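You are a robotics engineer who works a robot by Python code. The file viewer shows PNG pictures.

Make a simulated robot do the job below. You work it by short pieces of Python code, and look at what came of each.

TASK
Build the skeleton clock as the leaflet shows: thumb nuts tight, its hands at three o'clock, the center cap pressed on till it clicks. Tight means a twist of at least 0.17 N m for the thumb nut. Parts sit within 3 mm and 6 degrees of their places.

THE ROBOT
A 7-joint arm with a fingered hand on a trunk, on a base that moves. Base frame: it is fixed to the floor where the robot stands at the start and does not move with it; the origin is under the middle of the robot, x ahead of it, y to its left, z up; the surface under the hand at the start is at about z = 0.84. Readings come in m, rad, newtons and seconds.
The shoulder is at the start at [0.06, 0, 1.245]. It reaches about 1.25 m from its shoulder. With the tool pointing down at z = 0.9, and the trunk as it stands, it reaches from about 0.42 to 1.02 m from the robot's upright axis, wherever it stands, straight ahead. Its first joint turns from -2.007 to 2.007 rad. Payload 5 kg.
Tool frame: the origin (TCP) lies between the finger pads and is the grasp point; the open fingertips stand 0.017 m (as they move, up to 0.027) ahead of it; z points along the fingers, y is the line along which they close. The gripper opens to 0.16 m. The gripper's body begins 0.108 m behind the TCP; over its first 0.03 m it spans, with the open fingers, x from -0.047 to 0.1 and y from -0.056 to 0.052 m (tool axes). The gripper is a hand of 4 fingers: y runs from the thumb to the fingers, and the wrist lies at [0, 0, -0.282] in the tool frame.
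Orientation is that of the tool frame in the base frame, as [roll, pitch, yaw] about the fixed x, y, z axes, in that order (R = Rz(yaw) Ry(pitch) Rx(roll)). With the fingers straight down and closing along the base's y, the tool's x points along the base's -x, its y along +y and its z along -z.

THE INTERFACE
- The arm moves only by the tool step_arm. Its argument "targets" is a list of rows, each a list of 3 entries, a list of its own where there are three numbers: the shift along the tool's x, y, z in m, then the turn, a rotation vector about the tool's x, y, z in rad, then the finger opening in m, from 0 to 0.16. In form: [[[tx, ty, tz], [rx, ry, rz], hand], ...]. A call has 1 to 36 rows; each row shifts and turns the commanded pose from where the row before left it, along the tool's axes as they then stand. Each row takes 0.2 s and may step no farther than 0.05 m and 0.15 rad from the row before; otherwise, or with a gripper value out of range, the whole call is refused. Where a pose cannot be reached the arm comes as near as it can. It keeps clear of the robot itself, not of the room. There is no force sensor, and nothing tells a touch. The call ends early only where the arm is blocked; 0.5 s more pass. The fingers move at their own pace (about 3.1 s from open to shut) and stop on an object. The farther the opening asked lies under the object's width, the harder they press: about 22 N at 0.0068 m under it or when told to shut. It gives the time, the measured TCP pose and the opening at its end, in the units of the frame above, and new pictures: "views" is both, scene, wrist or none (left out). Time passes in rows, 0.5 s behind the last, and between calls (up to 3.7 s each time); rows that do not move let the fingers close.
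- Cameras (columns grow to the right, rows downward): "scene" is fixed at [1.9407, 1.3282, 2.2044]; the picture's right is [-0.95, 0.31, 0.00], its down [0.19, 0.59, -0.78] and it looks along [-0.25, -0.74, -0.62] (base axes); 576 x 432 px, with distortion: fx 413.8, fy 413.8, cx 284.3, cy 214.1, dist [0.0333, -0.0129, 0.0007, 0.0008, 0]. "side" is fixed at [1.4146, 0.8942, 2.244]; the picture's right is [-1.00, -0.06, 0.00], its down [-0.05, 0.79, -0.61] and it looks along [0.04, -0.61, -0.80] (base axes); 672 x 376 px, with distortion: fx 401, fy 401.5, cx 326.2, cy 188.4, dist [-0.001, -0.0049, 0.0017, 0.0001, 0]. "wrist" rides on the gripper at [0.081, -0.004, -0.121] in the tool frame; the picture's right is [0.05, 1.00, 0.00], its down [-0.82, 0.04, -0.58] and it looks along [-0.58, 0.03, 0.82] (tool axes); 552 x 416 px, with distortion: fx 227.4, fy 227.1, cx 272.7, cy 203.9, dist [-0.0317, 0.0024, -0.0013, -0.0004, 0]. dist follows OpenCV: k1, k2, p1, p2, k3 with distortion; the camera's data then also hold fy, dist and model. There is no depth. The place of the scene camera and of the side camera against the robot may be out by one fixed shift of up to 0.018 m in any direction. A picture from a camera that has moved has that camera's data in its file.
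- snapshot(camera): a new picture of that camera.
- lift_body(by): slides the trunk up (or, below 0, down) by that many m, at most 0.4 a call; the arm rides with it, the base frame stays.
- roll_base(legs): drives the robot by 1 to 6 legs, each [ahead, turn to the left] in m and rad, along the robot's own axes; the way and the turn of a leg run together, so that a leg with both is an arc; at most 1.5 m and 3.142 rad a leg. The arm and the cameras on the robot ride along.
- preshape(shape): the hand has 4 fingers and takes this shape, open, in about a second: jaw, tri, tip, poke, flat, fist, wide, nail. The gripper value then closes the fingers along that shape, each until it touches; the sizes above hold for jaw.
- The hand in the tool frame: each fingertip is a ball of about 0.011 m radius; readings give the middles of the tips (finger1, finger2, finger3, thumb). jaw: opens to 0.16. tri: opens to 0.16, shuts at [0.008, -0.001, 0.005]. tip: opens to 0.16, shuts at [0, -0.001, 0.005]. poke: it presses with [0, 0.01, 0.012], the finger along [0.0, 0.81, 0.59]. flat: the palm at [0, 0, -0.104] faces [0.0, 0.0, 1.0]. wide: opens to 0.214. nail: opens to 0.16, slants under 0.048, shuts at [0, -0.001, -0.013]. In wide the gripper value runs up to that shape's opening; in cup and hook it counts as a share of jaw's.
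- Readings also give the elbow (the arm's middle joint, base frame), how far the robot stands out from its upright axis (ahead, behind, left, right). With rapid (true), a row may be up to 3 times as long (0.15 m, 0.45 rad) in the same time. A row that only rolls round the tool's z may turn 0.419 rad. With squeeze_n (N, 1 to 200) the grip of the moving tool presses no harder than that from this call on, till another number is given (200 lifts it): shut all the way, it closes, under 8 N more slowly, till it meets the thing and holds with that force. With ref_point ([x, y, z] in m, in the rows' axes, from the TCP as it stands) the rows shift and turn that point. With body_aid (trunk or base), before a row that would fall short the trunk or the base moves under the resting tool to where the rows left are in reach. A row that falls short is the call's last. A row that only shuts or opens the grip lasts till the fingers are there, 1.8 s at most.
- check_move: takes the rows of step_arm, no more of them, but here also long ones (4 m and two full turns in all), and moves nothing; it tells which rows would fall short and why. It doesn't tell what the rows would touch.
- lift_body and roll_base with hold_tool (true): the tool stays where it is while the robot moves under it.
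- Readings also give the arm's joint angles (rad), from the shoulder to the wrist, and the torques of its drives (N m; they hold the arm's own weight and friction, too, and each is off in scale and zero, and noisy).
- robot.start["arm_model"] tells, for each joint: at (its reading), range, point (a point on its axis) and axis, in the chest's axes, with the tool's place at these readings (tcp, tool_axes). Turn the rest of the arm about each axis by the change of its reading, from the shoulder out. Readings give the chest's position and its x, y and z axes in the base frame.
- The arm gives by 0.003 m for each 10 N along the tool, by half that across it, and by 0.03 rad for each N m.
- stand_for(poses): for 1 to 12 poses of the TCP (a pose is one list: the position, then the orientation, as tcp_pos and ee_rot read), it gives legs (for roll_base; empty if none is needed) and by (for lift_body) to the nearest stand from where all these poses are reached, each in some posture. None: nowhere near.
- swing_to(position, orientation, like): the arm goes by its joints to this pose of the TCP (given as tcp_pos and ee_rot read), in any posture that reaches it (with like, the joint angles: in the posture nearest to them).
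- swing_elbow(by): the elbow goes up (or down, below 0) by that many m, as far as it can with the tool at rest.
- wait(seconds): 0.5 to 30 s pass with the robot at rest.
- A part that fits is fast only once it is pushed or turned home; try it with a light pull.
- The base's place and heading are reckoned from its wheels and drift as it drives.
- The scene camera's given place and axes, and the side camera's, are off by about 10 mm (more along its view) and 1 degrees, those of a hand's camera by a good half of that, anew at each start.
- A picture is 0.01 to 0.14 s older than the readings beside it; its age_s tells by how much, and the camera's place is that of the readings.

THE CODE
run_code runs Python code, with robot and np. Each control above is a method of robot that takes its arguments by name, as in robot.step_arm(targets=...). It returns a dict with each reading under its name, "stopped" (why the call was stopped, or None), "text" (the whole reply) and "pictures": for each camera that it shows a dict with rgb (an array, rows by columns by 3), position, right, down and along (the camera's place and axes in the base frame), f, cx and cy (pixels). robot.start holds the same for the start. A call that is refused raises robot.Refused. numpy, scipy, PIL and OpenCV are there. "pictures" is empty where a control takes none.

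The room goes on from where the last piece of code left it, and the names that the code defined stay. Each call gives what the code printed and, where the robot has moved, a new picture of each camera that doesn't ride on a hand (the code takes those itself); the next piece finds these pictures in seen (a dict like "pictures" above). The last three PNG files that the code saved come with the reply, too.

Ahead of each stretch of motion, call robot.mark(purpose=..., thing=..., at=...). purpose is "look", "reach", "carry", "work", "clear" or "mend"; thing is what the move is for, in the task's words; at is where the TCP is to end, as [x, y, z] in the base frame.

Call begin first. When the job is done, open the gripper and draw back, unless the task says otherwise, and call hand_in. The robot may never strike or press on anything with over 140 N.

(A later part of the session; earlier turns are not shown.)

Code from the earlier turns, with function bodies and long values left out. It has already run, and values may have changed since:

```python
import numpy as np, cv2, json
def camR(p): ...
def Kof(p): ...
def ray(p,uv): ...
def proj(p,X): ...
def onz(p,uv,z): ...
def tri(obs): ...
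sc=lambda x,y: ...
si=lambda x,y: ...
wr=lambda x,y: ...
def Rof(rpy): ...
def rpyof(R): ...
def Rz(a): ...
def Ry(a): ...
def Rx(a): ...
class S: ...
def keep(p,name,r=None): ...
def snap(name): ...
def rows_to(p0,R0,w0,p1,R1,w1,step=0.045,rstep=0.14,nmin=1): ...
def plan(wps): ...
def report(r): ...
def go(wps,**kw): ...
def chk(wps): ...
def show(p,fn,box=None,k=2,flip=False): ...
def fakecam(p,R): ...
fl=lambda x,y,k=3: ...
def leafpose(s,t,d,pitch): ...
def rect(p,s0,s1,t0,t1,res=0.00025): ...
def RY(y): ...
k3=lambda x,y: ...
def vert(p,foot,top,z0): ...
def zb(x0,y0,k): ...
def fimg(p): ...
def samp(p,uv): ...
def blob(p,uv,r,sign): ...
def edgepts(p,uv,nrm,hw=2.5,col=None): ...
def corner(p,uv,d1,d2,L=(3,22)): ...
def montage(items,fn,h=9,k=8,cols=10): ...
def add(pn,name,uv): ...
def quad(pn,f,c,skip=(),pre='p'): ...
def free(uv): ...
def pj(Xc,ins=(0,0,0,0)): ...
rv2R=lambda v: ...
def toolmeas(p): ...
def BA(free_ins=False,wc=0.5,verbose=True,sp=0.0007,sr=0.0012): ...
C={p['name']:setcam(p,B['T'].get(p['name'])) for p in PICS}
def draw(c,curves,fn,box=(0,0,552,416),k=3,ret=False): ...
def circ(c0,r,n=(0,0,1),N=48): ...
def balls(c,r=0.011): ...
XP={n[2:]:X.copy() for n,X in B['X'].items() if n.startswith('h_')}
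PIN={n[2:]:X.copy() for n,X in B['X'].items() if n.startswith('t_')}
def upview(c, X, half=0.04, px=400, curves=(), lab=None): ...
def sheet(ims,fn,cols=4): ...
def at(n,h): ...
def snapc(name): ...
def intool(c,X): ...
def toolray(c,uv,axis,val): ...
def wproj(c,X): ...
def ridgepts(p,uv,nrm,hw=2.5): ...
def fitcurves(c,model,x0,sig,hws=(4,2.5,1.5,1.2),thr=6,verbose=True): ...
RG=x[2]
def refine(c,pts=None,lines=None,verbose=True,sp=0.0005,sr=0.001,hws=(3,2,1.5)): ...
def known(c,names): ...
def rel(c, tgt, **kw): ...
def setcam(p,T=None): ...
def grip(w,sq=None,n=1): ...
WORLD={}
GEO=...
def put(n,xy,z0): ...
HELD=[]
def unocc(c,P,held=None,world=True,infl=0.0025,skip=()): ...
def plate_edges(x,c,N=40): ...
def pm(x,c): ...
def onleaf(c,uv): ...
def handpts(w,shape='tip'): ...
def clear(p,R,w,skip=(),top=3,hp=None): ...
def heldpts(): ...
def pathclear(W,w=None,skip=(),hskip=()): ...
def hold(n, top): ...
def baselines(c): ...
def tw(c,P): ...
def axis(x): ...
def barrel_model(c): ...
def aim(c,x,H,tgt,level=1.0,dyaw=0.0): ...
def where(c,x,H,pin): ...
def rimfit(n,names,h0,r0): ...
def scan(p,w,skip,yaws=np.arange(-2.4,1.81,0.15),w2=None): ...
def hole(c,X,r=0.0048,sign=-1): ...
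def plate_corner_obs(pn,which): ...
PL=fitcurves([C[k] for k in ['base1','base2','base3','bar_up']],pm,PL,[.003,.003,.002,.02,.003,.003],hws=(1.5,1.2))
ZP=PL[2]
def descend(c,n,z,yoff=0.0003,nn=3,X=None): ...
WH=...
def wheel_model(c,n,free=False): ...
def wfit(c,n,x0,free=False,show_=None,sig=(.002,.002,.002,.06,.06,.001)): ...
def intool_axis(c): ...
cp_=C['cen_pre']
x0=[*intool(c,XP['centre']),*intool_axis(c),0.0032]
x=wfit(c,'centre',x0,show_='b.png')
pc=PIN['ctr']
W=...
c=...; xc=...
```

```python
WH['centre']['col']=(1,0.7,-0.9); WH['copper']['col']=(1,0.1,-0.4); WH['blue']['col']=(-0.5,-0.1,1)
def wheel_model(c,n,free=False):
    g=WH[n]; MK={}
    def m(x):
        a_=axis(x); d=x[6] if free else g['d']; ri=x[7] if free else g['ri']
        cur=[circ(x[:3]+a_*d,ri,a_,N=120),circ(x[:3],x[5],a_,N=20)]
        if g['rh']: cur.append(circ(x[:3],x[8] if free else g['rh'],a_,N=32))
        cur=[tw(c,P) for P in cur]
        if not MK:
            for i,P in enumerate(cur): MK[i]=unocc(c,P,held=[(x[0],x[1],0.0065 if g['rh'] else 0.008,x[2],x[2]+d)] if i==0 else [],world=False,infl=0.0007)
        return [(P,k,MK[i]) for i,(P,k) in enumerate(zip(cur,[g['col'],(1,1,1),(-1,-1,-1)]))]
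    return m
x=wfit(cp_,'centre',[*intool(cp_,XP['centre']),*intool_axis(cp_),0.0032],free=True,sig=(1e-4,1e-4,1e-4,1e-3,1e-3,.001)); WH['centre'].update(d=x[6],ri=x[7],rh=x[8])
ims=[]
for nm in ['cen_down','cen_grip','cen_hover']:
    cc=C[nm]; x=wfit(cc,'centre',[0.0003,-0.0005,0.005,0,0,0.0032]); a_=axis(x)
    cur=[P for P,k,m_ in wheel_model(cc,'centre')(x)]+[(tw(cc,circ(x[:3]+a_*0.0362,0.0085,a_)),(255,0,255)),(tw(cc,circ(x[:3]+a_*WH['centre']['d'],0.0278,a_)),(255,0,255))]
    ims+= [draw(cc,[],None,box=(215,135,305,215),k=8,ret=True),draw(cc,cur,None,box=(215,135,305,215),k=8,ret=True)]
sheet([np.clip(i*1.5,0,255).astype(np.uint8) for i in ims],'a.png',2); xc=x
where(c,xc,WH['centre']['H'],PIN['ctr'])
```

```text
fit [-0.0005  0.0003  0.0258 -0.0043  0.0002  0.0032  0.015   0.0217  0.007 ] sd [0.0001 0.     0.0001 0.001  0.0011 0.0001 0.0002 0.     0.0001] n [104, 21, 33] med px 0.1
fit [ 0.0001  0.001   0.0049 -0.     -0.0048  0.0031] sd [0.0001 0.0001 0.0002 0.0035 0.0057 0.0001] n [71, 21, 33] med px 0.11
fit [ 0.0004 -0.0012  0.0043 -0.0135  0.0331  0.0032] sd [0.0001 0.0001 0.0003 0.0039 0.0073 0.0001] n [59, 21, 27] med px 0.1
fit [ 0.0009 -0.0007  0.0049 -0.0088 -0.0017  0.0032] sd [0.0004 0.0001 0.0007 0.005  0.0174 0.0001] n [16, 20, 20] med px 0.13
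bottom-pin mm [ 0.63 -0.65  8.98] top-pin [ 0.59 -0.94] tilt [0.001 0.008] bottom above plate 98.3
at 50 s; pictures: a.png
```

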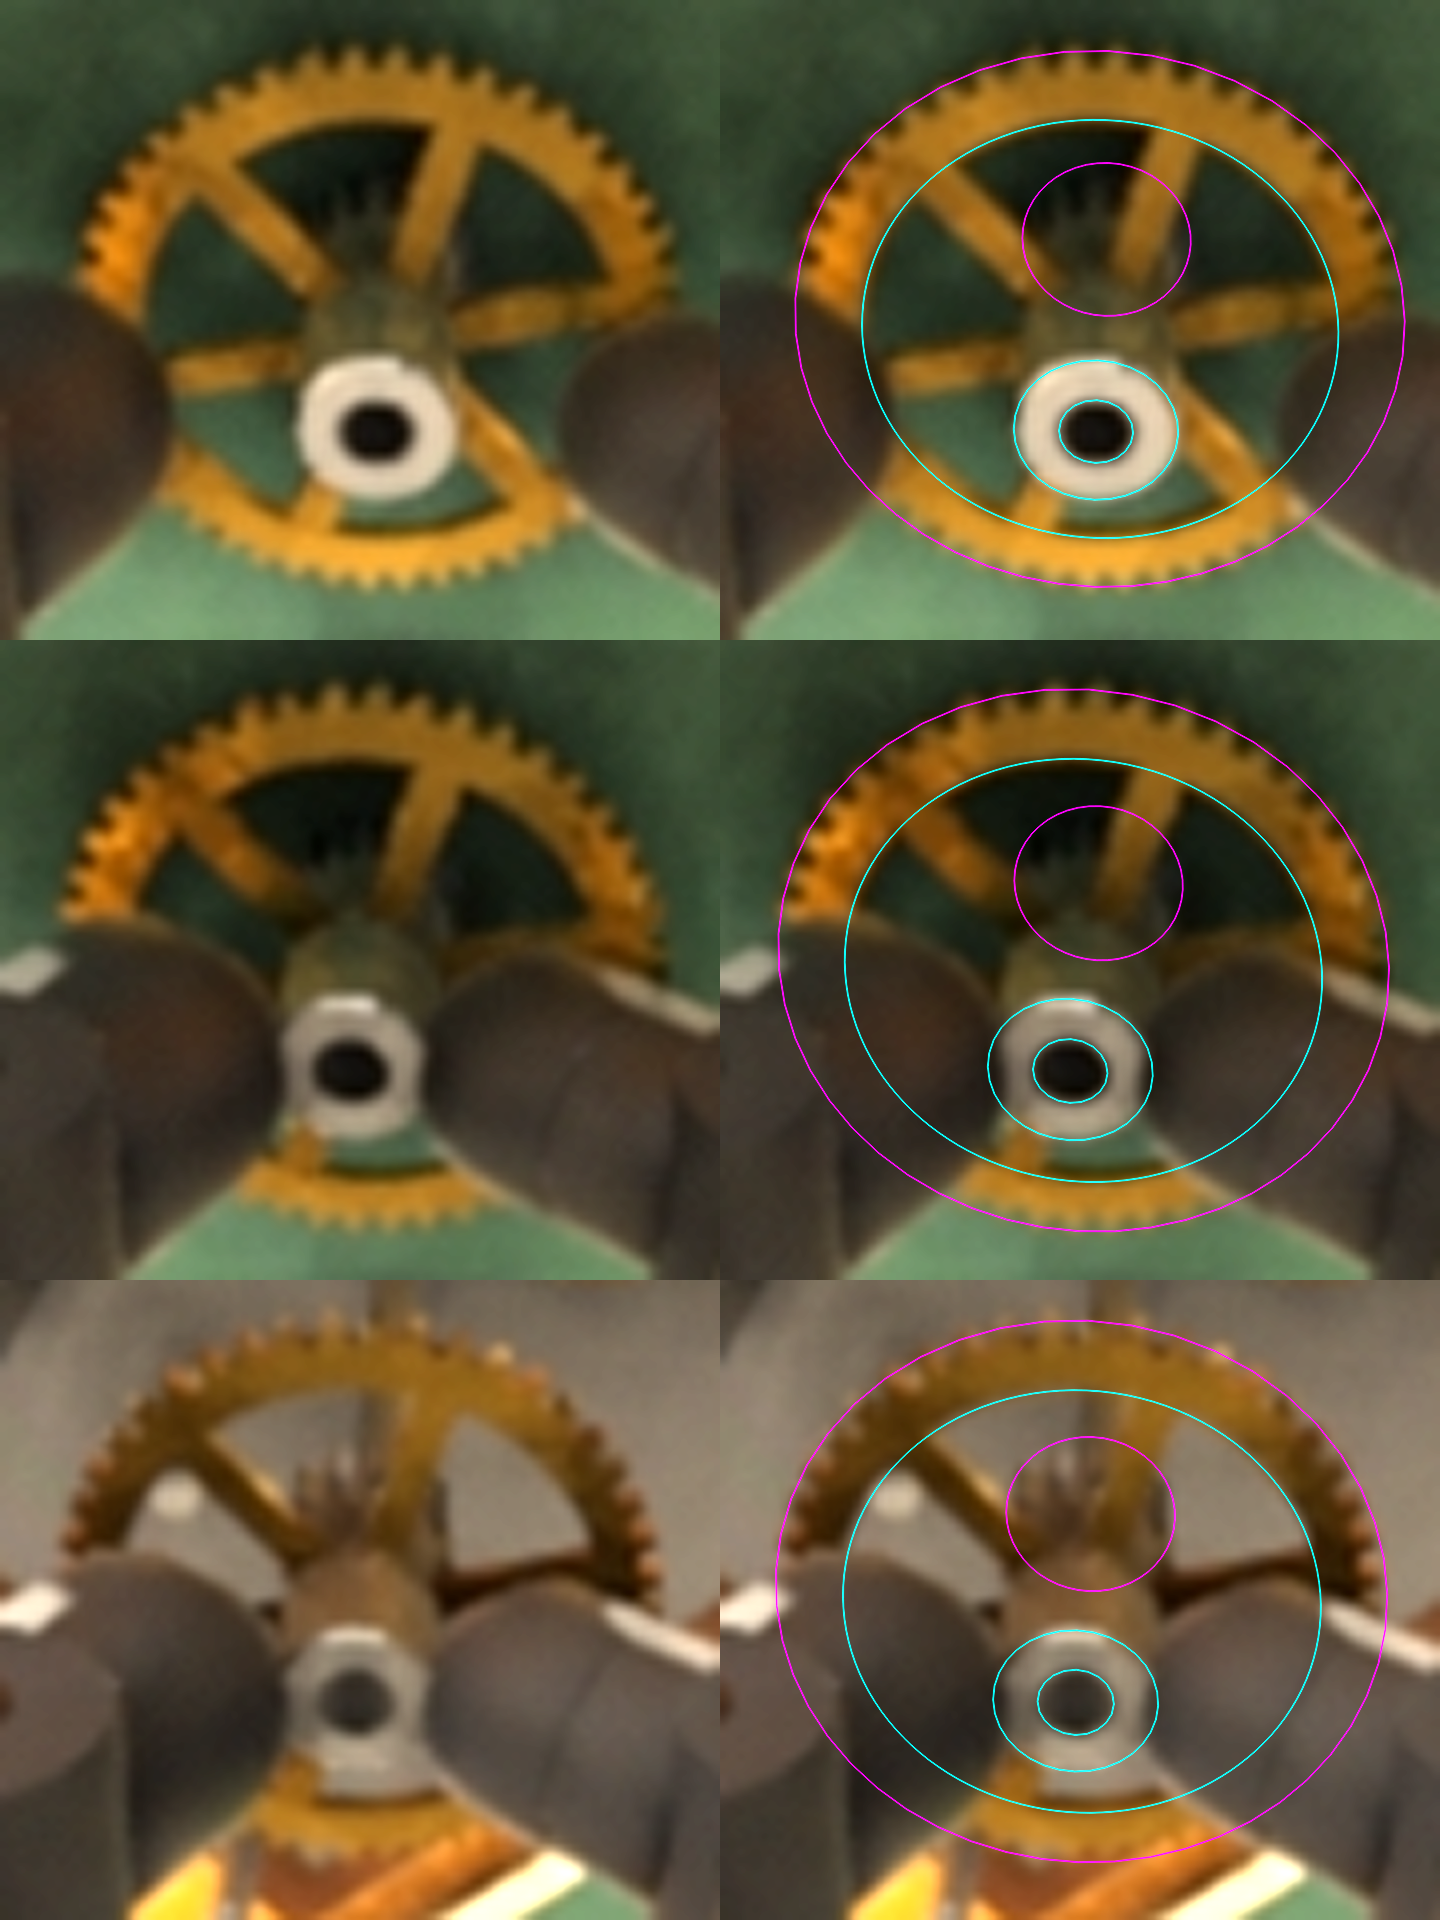

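```python
def wheel_model(c,n,free=False):
    g=WH[n]; MK={}
    def m(x):
        a_=axis(x); d=x[6] if free else g['d']; ri=x[7] if free else g['ri']
        rim=circ(x[:3]+a_*d,ri,a_,N=120); cur=[rim,rim,circ(x[:3],x[5],a_,N=20)]
        if g['rh']: cur.append(circ(x[:3],x[8] if free else g['rh'],a_,N=32))
        cw=[tw(c,P) for P in cur]
        if not MK:
            for i,P in enumerate(cw): MK[i]=unocc(c,P,held=[(x[0],x[1],0.0065 if g['rh'] else 0.008,x[2],x[2]+d)] if i<2 else [],world=False,infl=0.0007)
            near=rim[:,0]>x[0]+0.002; MK[0]&=near; MK[1]&=~near
            if g['rh']: MK[3]&=np.abs(cur[3][:,1]-x[1])<0.0045
        return [(P,k,MK[i]) for i,(P,k) in enumerate(zip(cw,['edge',g['col'],(1,1,1),(-1,-1,-1)]))]
    return m
x=wfit(cp_,'centre',[*intool(cp_,XP['centre']),*intool_axis(cp_),0.0032],free=True,sig=(1e-4,1e-4,1e-4,1e-3,1e-3,.001)); WH['centre'].update(d=x[6],ri=x[7],rh=x[8])
for nm in ['cen_down','cen_grip','cen_hover']: x=wfit(C[nm],'centre',[0.0003,-0.0005,0.005,0,0,0.0032])
xc=x; where(c,xc,WH['centre']['H'],PIN['ctr'])
# centre pin: fit its shaft's sides in several views
def pinsides(c,xy,r,z0,z1,N=24):
    d=np.r_[np.array(xy)-c['position'][:2],0]; d/=np.linalg.norm(d); s=np.cross([0,0,1],d); Z=np.linspace(z0,z1,N)[:,None]*[0,0,1.]
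    return [np.r_[xy,0]+s*r*k+Z for k in(1,-1)]
ims=[upview(C[k],PIN['ctr']-[0,0,0.02],0.035,curves=[circ(PIN['ctr'],0.0025)]+pinsides(C[k],PIN['ctr'][:2],0.0028,ZP,PIN['ctr'][2])) for k in ['base2','base3','bar_up','bar_low','bar_in','bar_seat','bar_rel','base1']]
sheet(ims,'a.png')
```

```text
fit [-0.0005  0.0003  0.0258 -0.0043  0.0002  0.0032  0.015   0.0217  0.0069] sd [0.0001 0.     0.0001 0.001  0.0011 0.0001 0.0002 0.     0.0001] n [50, 54, 21, 15] med px 0.1
fit [ 0.0001  0.001   0.0048  0.0002 -0.0071  0.0031] sd [0.0001 0.0001 0.0002 0.0036 0.0057 0.0001] n [45, 28, 21, 15] med px 0.08
fit [ 0.0005 -0.0011  0.0043 -0.0143  0.0305  0.0032] sd [0.0001 0.0001 0.0003 0.004  0.0073 0.0001] n [43, 18, 21, 15] med px 0.1
fit [ 0.0014 -0.0007  0.0042 -0.0078 -0.013   0.0032] sd [0.0001 0.0001 0.0003 0.0041 0.0081 0.0001] n [41, 14, 20, 13] med px 0.1
bottom-pin mm [ 0.7  -1.24  9.72] top-pin [ 0.32 -1.32] tilt [0.011 0.002] bottom above plate 99.1
at 50 s; pictures: a.png
```

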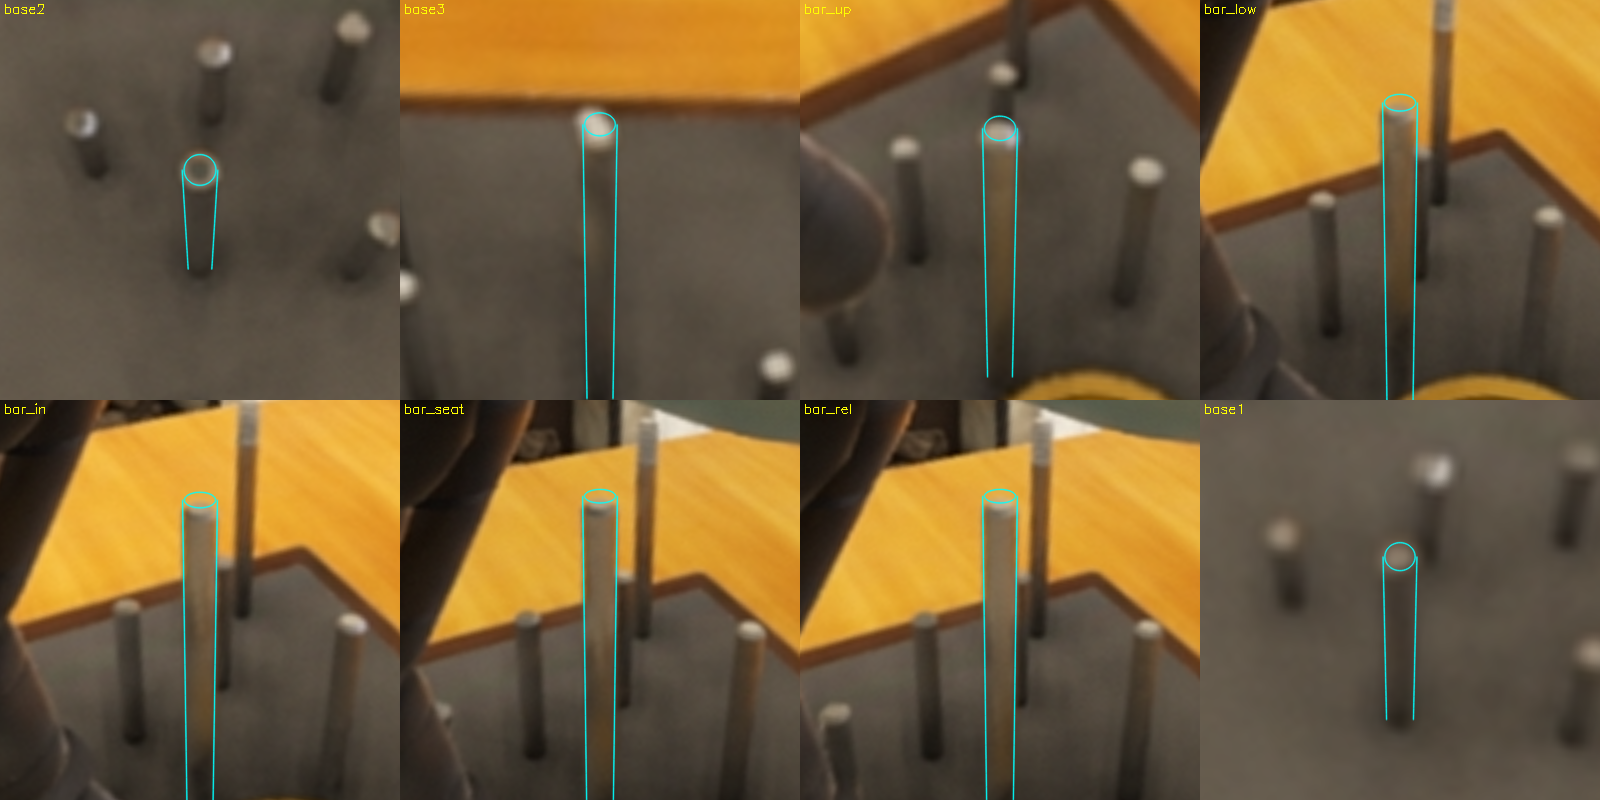

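```python
PIN['ctr'][2]=0.954
xc[:3]=[0.0011,-0.0007,0.0046]; xc[3]=-0.005; xc[4]=-0.008
go([dict(aim(c,xc,0.0362,PIN['ctr']+[0,0,0.0025],level=0),n=2)])
def base_refine(c,verbose=True):
    L=baselines(c)
    if 'barrel' in WORLD:
        P=circ(np.r_[BAR[:2],BAR[2]],RG,N=60); L.append((P,'ridge',unocc(c,P,skip=['barrel','pin_barrel'])))
    return refine(c,None,L,verbose=verbose)
BAR=fitcurves([C['bar_up'],C['cen_hover']],lambda x,c:[(circ(x,RG,N=60),'ridge',None)],np.r_[PIN['barrel'][:2],ZP+0.0173],[.002,.002,.002])
c=snapc('cen_low'); c=base_refine(c)
xc=wfit(c,'centre',xc,show_='b.png'); where(c,xc,WH['centre']['H'],PIN['ctr'])
```

```text
t 50.6 tcp [0.8342, -0.1778, 0.9967] err mm [ 1.   1.7 -2. ] rot [-0.001  0.003  0.004] w 0.0096 stop None
fit [ 0.7995 -0.1881  0.8822] sd [0.     0.     0.0001] n [61, 61] med px 0.06
refine [-0.04 -0.07 -0.38] [0.8 0.5 0. ] pts {} lines [13, 18, 40, 40, 61] med 0.2
fit [ 0.0013 -0.0007  0.0042 -0.0059 -0.01    0.0032] sd [0.0001 0.0001 0.0003 0.0041 0.0079 0.0001] n [40, 15, 20, 13] med px 0.09
bottom-pin mm [-0.35 -0.54  2.18] top-pin [-0.64 -0.56] tilt [0.008 0.001] bottom above plate 91.0
at 51 s; pictures: scene, side, b.png
```

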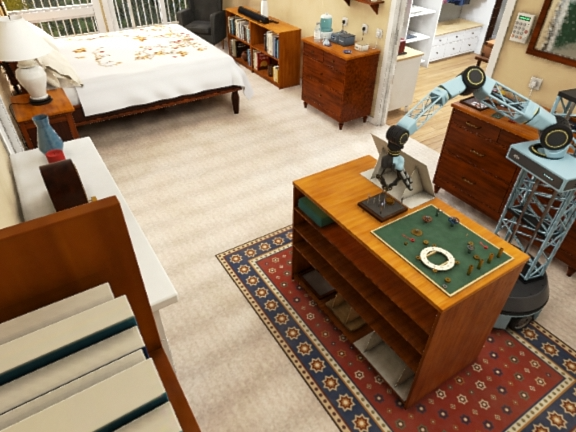

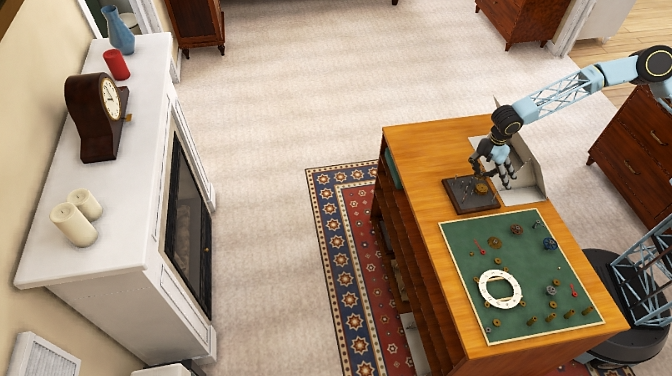

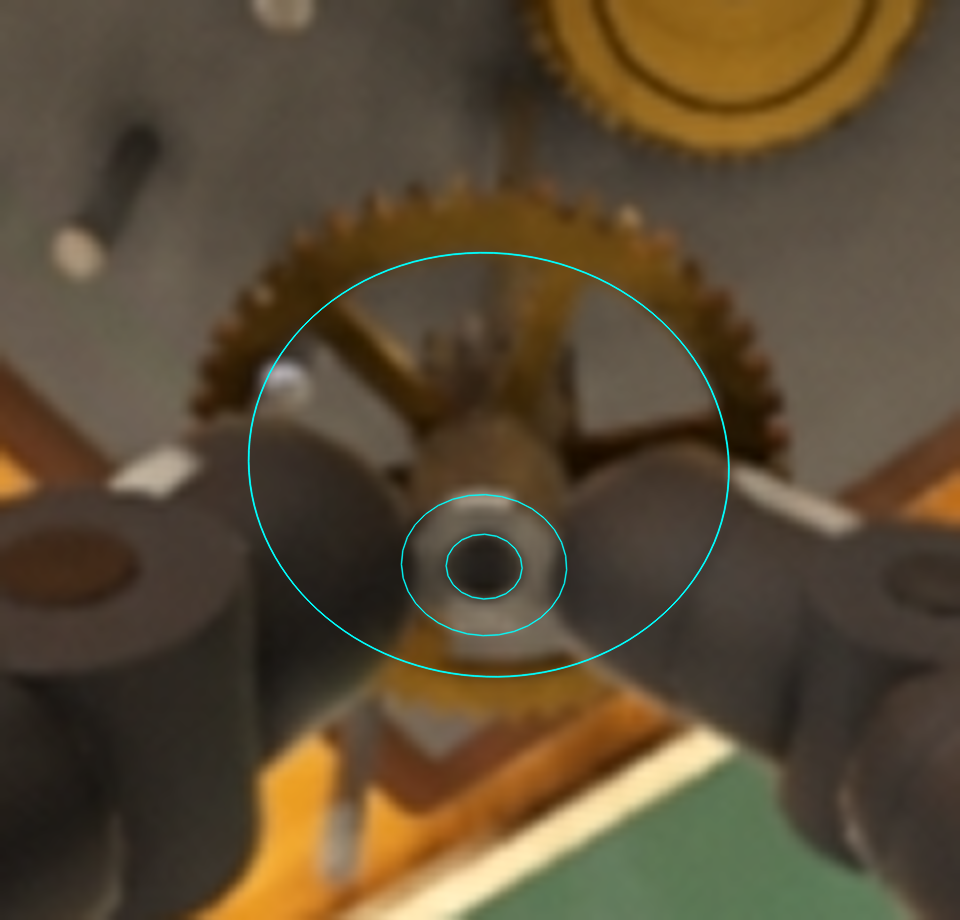

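```python
go([dict(p=S.p+[0.0003,0.0004,-0.0015]),dict(p=S.p+[0.0003,0.0004,-0.008],n=3)])
c=snapc('cen_in'); c=base_refine(c)
xc=wfit(c,'centre',xc,show_='b.png'); where(c,xc,WH['centre']['H'],PIN['ctr'])
```

```text
t 51.8 tcp [0.835, -0.1782, 0.9874] err mm [ 1.5  0.9 -3.3] rot [-0.001  0.003  0.004] w 0.0096 stop None
refine [-0.8   0.21  0.37] [0.6 0.5 0.2] pts {} lines [15, 19, 40, 40, 61] med 0.17
fit [ 0.0013 -0.0007  0.0043 -0.007  -0.0098  0.0032] sd [0.0001 0.0001 0.0003 0.0039 0.0071 0.0001] n [39, 15, 21, 11] med px 0.08
bottom-pin mm [ 0.01  0.15 -6.7 ] top-pin [-0.28  0.06] tilt [0.008 0.002] bottom above plate 82.1
at 52 s; pictures: scene, side, b.png
```

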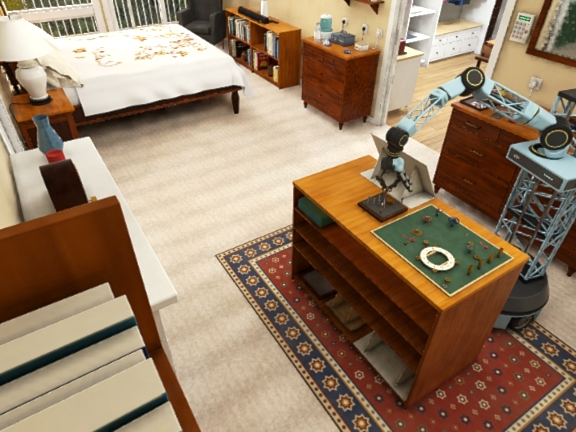

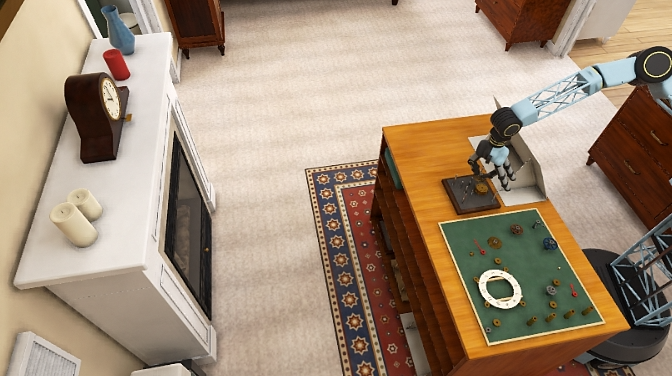

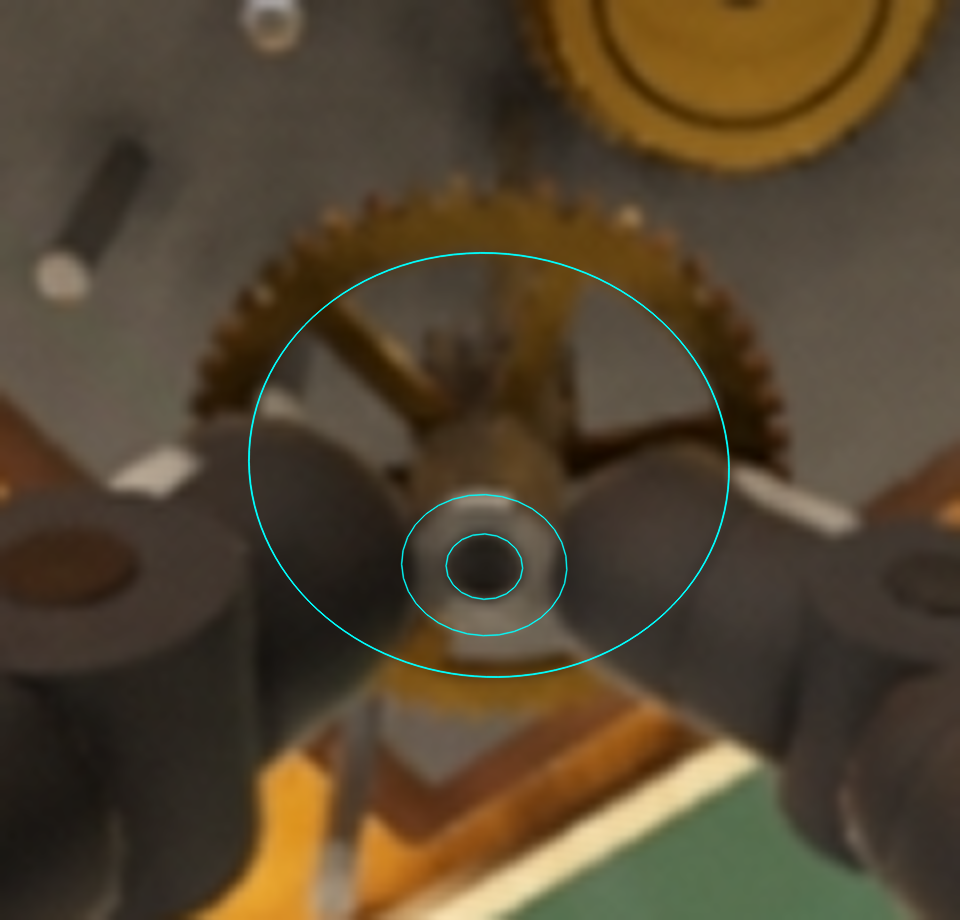

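```python
hold('centre',xc[:3])
W=[dict(p=S.p+[0.0001,0,-0.04],step=0.01),dict(p=S.p+[0.0001,0,-0.075],step=0.01)]
pathclear(W,hskip=['pin_ctr'])
go(W)
c=snapc('cen_mid'); c=base_refine(c)
xc=wfit(c,'centre',xc,show_='b.png'); where(c,xc,WH['centre']['H'],PIN['ctr'])
draw(c,plate_edges(PL,c),'a.png',box=(100,0,450,340),k=4)
```

```text
[ 0.834 -0.179  0.951] (-0.5, 'pin_ctr', 'th0') (12.8, 'pin_minute', 'held')
[ 0.834 -0.179  0.916] (-0.5, 'pin_ctr', 'th0') (3.7, 'pin_minute', 'held')
t 53.9 tcp [0.8345, -0.1785, 0.9133] err mm [ 0.9  0.6 -2.4] rot [-0.001  0.003  0.004] w 0.0096 stop None
refine [0.04 0.17 0.17] [ 1.   0.1 -0. ] pts {} lines [21, 16, 37, 38, 43] med 0.21
fit [ 0.0008 -0.0003  0.0051 -0.031  -0.0497  0.0027] sd [0.0002 0.0002 0.0007 0.0118 0.017  0.0002] n [36, 6, 3, 6] med px 0.16
bottom-pin mm [  1.86  -0.32 -81.84] top-pin [-0.11 -0.53] tilt [0.054 0.006] bottom above plate 7.0
at 54 s; pictures: scene, side, b.png, a.png
```

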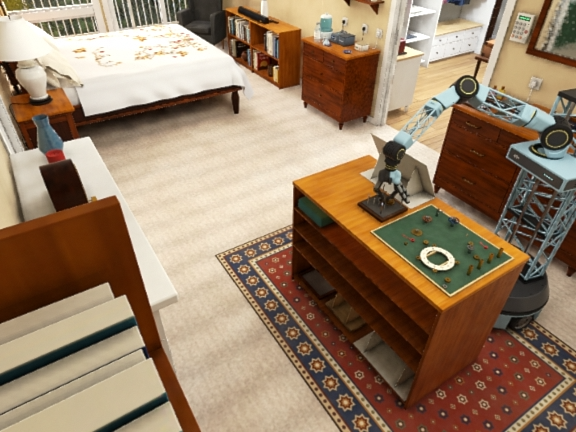

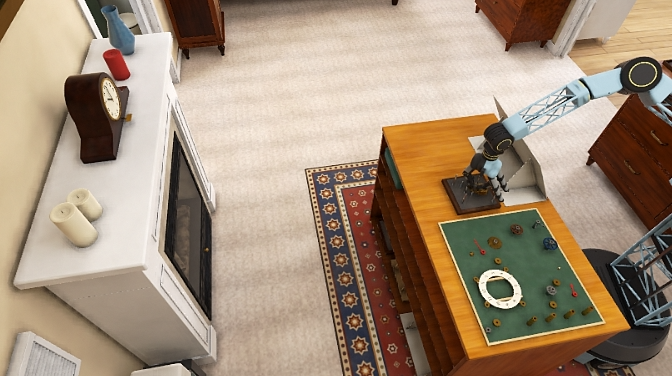

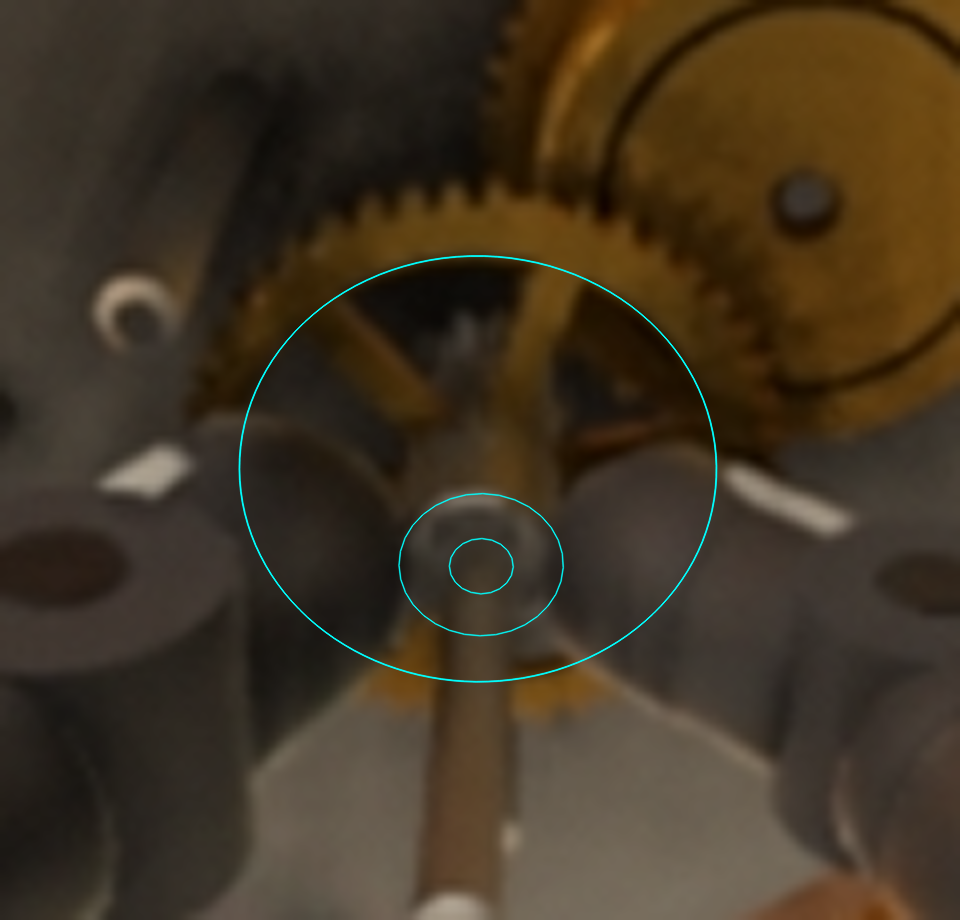

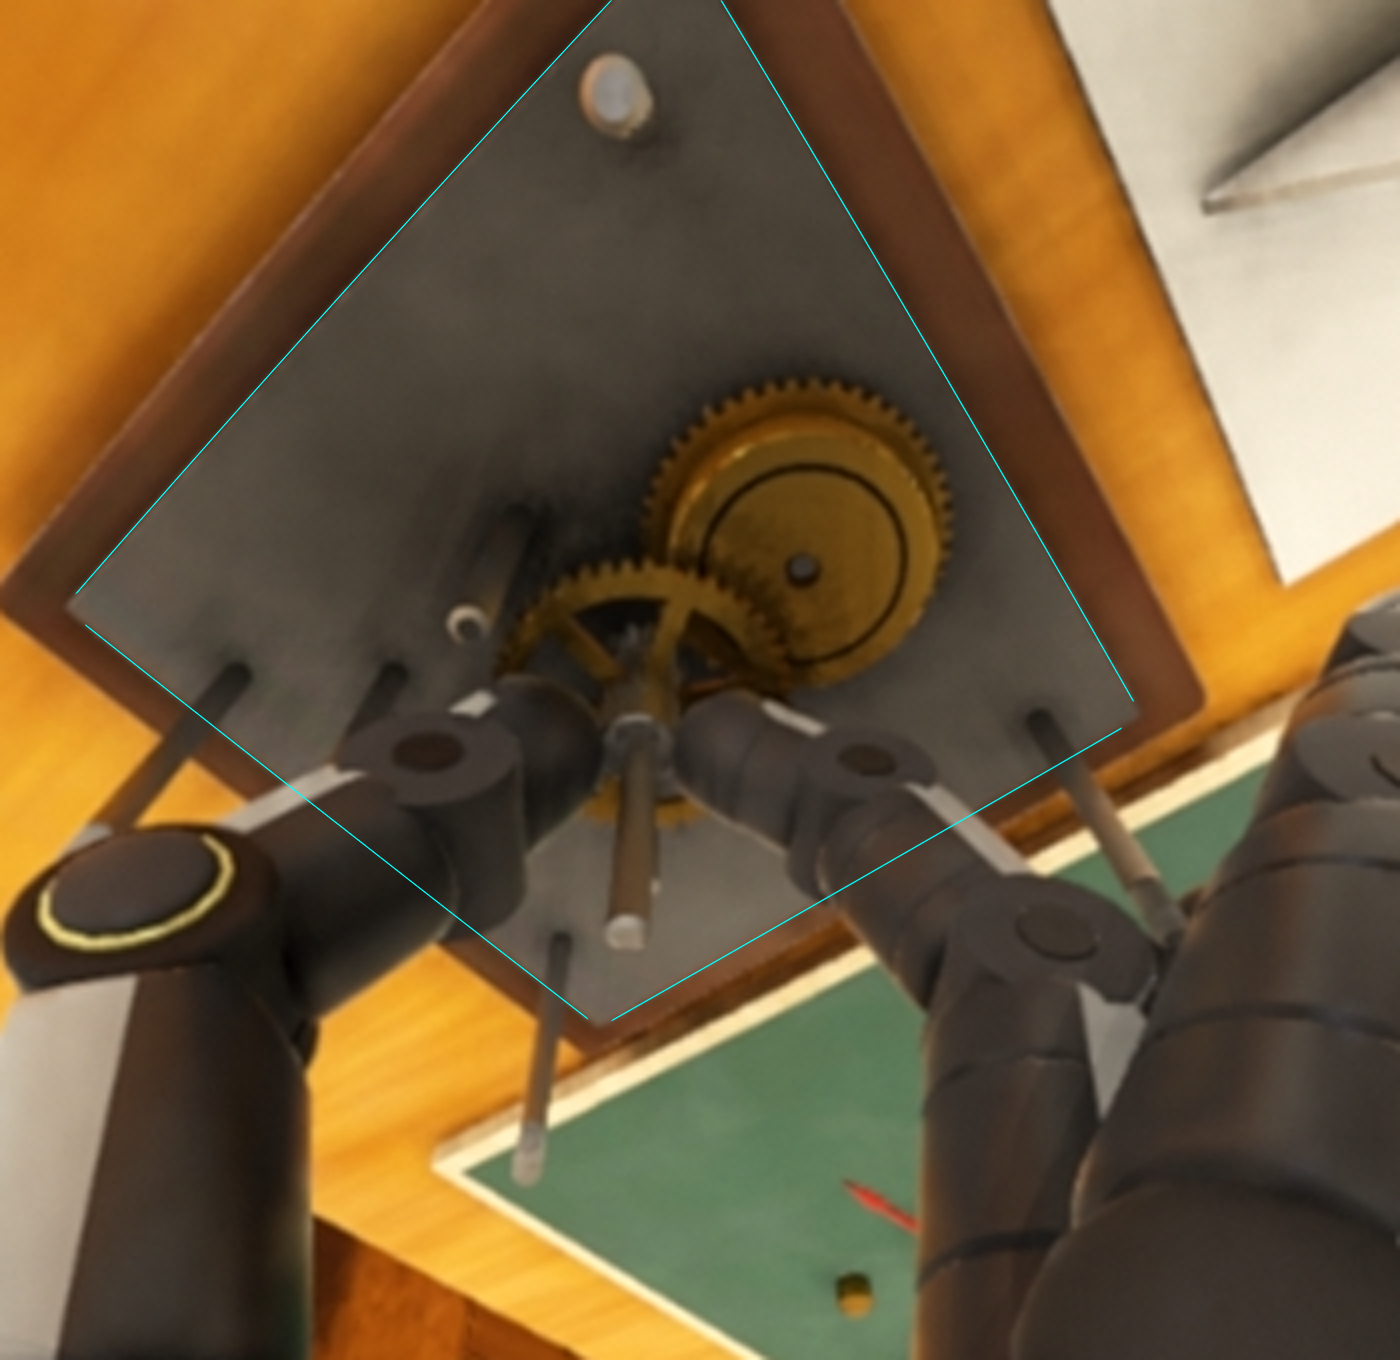

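```python
go([dict(p=S.p+[0,0,-0.008],n=3)])
c1=c; c=snapc('cen_seat'); c=base_refine(c); print(c['T'][0], 'bottom above plate if unshifted',(c['T'][0][2]-0.0043-0.0362-ZP)*1e3)
def crop(c,box=(215,135,305,215),k=8,g=1.0,cur=()): 
    im=draw(c,list(cur),None,box=box,k=k,ret=True); return np.clip(255*(im/255.)**(1/g),0,255).astype(np.uint8)
sheet([crop(c1,g=1.6),crop(c,g=1.6)],'a.png',2); print(S.last['joint torques'])
```

```text
t 54.9 tcp [0.8346, -0.1783, 0.907] err mm [ 1.   0.8 -0.7] rot [-0.002  0.001  0.003] w 0.0096 stop None
refine [ 0.04 -0.14 -0.31] [1.3 0.2 0.6] pts {} lines [23, 16, 35, 37, 43] med 0.23
[ 0.8349 -0.1787  0.9065] bottom above plate if unshifted 0.8092834341383304
[-2.3, -32.09, 12.31, -2.41, 0.03, 0.28, -0.02]
at 55 s; pictures: scene, side, a.png
```

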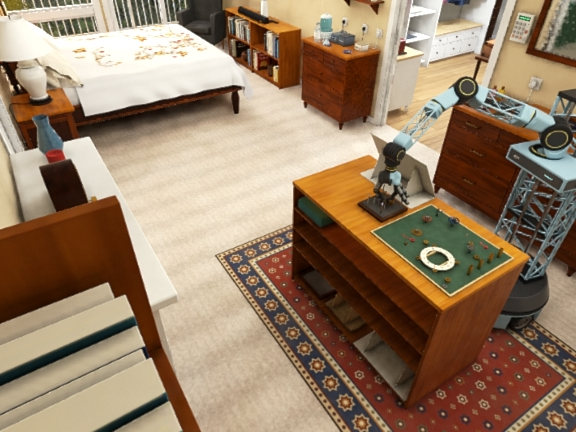

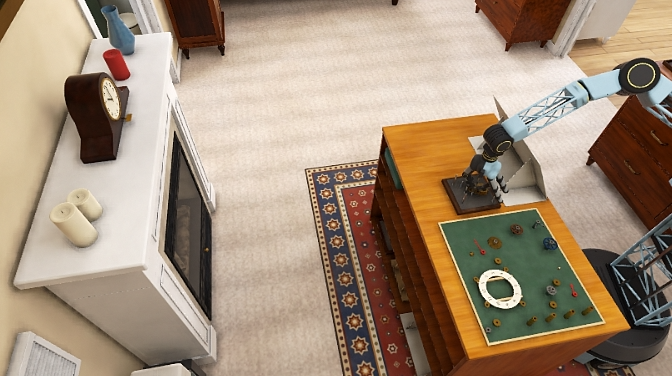

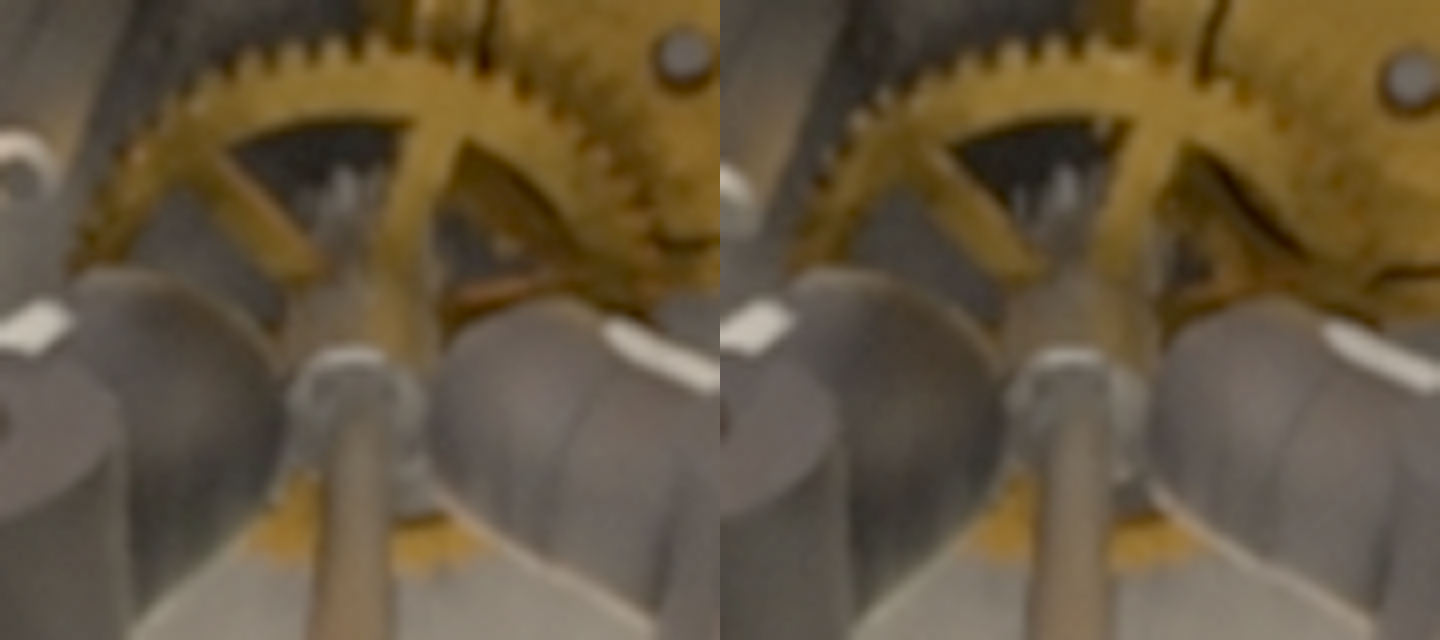

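```python
robot.mark(purpose='clear',thing='centre wheel',at=[0.835,-0.179,0.975])
grip(0.022); HELD[:]=[]; put('centre',PIN['ctr'],ZP)
c=snapc('cen_rel'); c=base_refine(c)
for n,xy,x in [('thDIP',(429,751),0.014),('thPIP',(135,882),0.017),('f2DIP',(868,761),0.0125),('f2PIP',(1057,930),0.0135)]: print(n,toolray(C['cen_mid'],zb(100,0,4)(*xy),0,x))
GEO['copper']=[(0.007,0,0.038),(0.0238,0.025,0.028)]
print('hub'); scan(np.r_[PIN['third'][:2],ZP+0.028+0.017],0.010,['copper','pin_third'],yaws=np.arange(-2.6,1.81,0.2))
print('rim'); scan(np.r_[PIN['third'][:2],ZP+0.0265+0.005],0.043,['copper','pin_third'],yaws=np.arange(-2.6,1.81,0.2))
```

```text
t 56.5 tcp [0.8343, -0.1785, 0.9065] err mm [ 0.7  0.6 -1.2] rot [-0.001  0.003  0.003] w 0.0221 stop None
tips [0.0002, 0.0201, 0.0067] [-0.0005, -0.0258, 0.0047]
refine [ 0.08 -0.19 -0.34] [1.2 0.1 1. ] pts {} lines [23, 17, 36, 37, 43] med 0.28
thDIP [ 0.014  -0.029  -0.0182]
thPIP [ 0.017  -0.0527 -0.0515]
f2DIP [ 0.0125  0.0336 -0.014 ]
f2PIP [ 0.0135  0.0494 -0.0505]
hub
-2.6 [(-2.7, 'pin_esc', 'f20'), (5.8, 'centre', 'f20')] [(-5.7, 'pin_esc', 'f20')]
-2.4 [(-4.2, 'pin_esc', 'f20'), (6.4, 'centre', 'f20')] [(-8.3, 'pin_esc', 'f20')]
-2.2 [(-3.5, 'pin_esc', 'f20'), (7.5, 'centre', 'f20')] [(-7.1, 'pin_esc', 'f20')]
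-2.0 [(-0.7, 'pin_esc', 'f20'), (6.1, 'pin_sTR', 'f30')] [(-2.7, 'pin_esc', 'f20')]
-1.8 [(3.2, 'pin_esc', 'f20'), (7.7, 'centre', 'th0')] [(2.5, 'pin_esc', 'f20')]
-1.6 [(6.7, 'centre', 'th0'), (7.3, 'pin_esc', 'f20')] [(7.0, 'centre', 'th0')]
-1.4 [(6.3, 'centre', 'th0'), (11.4, 'pin_esc', 'f20')] [(6.3, 'centre', 'th0')]
-1.2 [(4.9, 'pin_sTL', 'f21'), (6.3, 'centre', 'th0')] [(2.4, 'pin_sTL', 'f21')]
-1.0 [(0.1, 'pin_sTL', 'f21'), (0.5, 'pin_ctr', 'th1')] [(-4.1, 'pin_sTL', 'f21')]
-0.8 [(-6.0, 'pin_ctr', 'th1'), (-0.4, 'pin_sTL', 'f21')] [(-5.5, 'pin_ctr', 'th0')]
-0.6 [(-13.0, 'pin_ctr', 'th1'), (0.4, 'centre', 'th0')] [(-12.4, 'pin_ctr', 'th1')]
-0.4 [(-16.4, 'pin_ctr', 'th1'), (0.1, 'centre', 'th0')] [(-15.5, 'pin_ctr', 'th1')]
-0.2 [(-9.4, 'pin_ctr', 'th1'), (0.9, 'centre', 'th0')] [(-8.8, 'pin_ctr', 'th1')]
0.0 [(-2.5, 'pin_ctr', 'th1'), (2.8, 'centre', 'th0')] [(-2.1, 'pin_ctr', 'th0')]
0.2 [(3.2, 'pin_esc', 'th0'), (3.7, 'pin_ctr', 'th1')] [(1.6, 'pin_esc', 'th0')]
0.4 [(0.1, 'pin_esc', 'th0'), (6.3, 'centre', 'th0')] [(-2.9, 'pin_esc', 'th0')]
0.6 [(-2.1, 'pin_esc', 'th0'), (6.5, 'centre', 'th0')] [(-6.6, 'pin_esc', 'th0')]
0.8 [(-2.8, 'pin_esc', 'th0'), (7.2, 'centre', 'th0')] [(-7.9, 'pin_esc', 'th0')]
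1.0 [(-1.7, 'pin_esc', 'th0'), (8.2, 'pin_sBL', 'f10')] [(-5.9, 'pin_esc', 'th0')]
1.2 [(0.7, 'pin_esc', 'th0'), (8.2, 'centre', 'f20')] [(-2.0, 'pin_esc', 'th0')]
1.4 [(4.0, 'pin_esc', 'th0'), (6.9, 'centre', 'f20')] [(2.6, 'pin_esc', 'th0')]
1.6 [(6.0, 'centre', 'f20'), (7.4, 'pin_esc', 'th0')] [(6.1, 'centre', 'f20')]
1.8 [(5.7, 'centre', 'f20'), (10.1, 'pin_sTL', 'th1')] [(5.7, 'centre', 'f20')]
rim
-2.6 [(-6.2, 'pin_esc', 'f20'), (-5.5, 'centre', 'f20')] [(-3.7, 'pin_anchor', 'f20')]
-2.4 [(-11.9, 'pin_esc', 'f20'), (-2.2, 'pin_anchor', 'f20')] [(-6.1, 'pin_esc', 'f20')]
-2.2 [(-8.5, 'pin_esc', 'f20'), (4.2, 'pin_anchor', 'f20')] [(-4.3, 'pin_esc', 'f20')]
-2.0 [(-2.8, 'pin_sTR', 'f31'), (-2.3, 'pin_esc', 'f20')] [(-2.8, 'pin_sTR', 'f31')]
-1.8 [(3.0, 'centre', 'th0'), (3.9, 'pin_esc', 'f20')] [(6.6, 'centre', 'th0')]
-1.6 [(-2.0, 'centre', 'th0'), (10.0, 'pin_esc', 'f20')] [(1.0, 'centre', 'th0')]
-1.4 [(-6.3, 'centre', 'th0'), (6.3, 'barrel', 'th0')] [(-4.5, 'centre', 'th0')]
-1.2 [(-7.2, 'centre', 'th0'), (0.6, 'pin_sTL', 'f21')] [(-7.2, 'centre', 'th0')]
-1.0 [(-10.2, 'pin_sTL', 'f21'), (-7.2, 'centre', 'th0')] [(-9.8, 'pin_sTL', 'f21')]
-0.8 [(-12.3, 'pin_sTL', 'f21'), (-7.8, 'centre', 'th0')] [(-11.9, 'pin_sTL', 'f21')]
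-0.6 [(-14.8, 'centre', 'th0'), (-10.8, 'pin_ctr', 'th0')] [(-12.8, 'centre', 'th0')]
-0.4 [(-17.8, 'centre', 'th0'), (-14.2, 'pin_ctr', 'th0')] [(-15.2, 'centre', 'th0')]
-0.2 [(-11.2, 'centre', 'th0'), (-7.2, 'pin_ctr', 'th0')] [(-9.4, 'centre', 'th0')]
0.0 [(-7.2, 'centre', 'th0'), (-0.2, 'pin_ctr', 'th0')] [(-7.2, 'centre', 'th0')]
0.2 [(-7.2, 'centre', 'th0'), (2.9, 'pin_esc', 'th0')] [(-7.2, 'centre', 'th0')]
0.4 [(-7.2, 'centre', 'th0'), (-3.3, 'pin_esc', 'th0')] [(-6.5, 'centre', 'th0')]
0.6 [(-9.5, 'pin_esc', 'th0'), (-4.3, 'centre', 'th0')] [(-5.5, 'pin_esc', 'th0')]
0.8 [(-13.6, 'pin_esc', 'th0'), (0.5, 'centre', 'th0')] [(-7.7, 'pin_esc', 'th0')]
1.0 [(-8.2, 'pin_esc', 'th0'), (-1.0, 'pin_sBL', 'f11')] [(-4.5, 'pin_esc', 'th0')]
1.2 [(-1.9, 'pin_esc', 'th0'), (4.9, 'pin_sBL', 'f11')] [(1.1, 'pin_esc', 'th0')]
1.4 [(2.4, 'centre', 'f20'), (4.2, 'pin_esc', 'th0')] [(6.0, 'centre', 'f20')]
1.6 [(-3.0, 'centre', 'f20'), (-0.6, 'pin_sBL', 'f31')] [(-0.6, 'pin_sBL', 'f31')]
1.8 [(-7.5, 'centre', 'f20'), (4.0, 'pin_sBL', 'f31')] [(-5.8, 'centre', 'f20')]
at 56 s; pictures: scene, side
```

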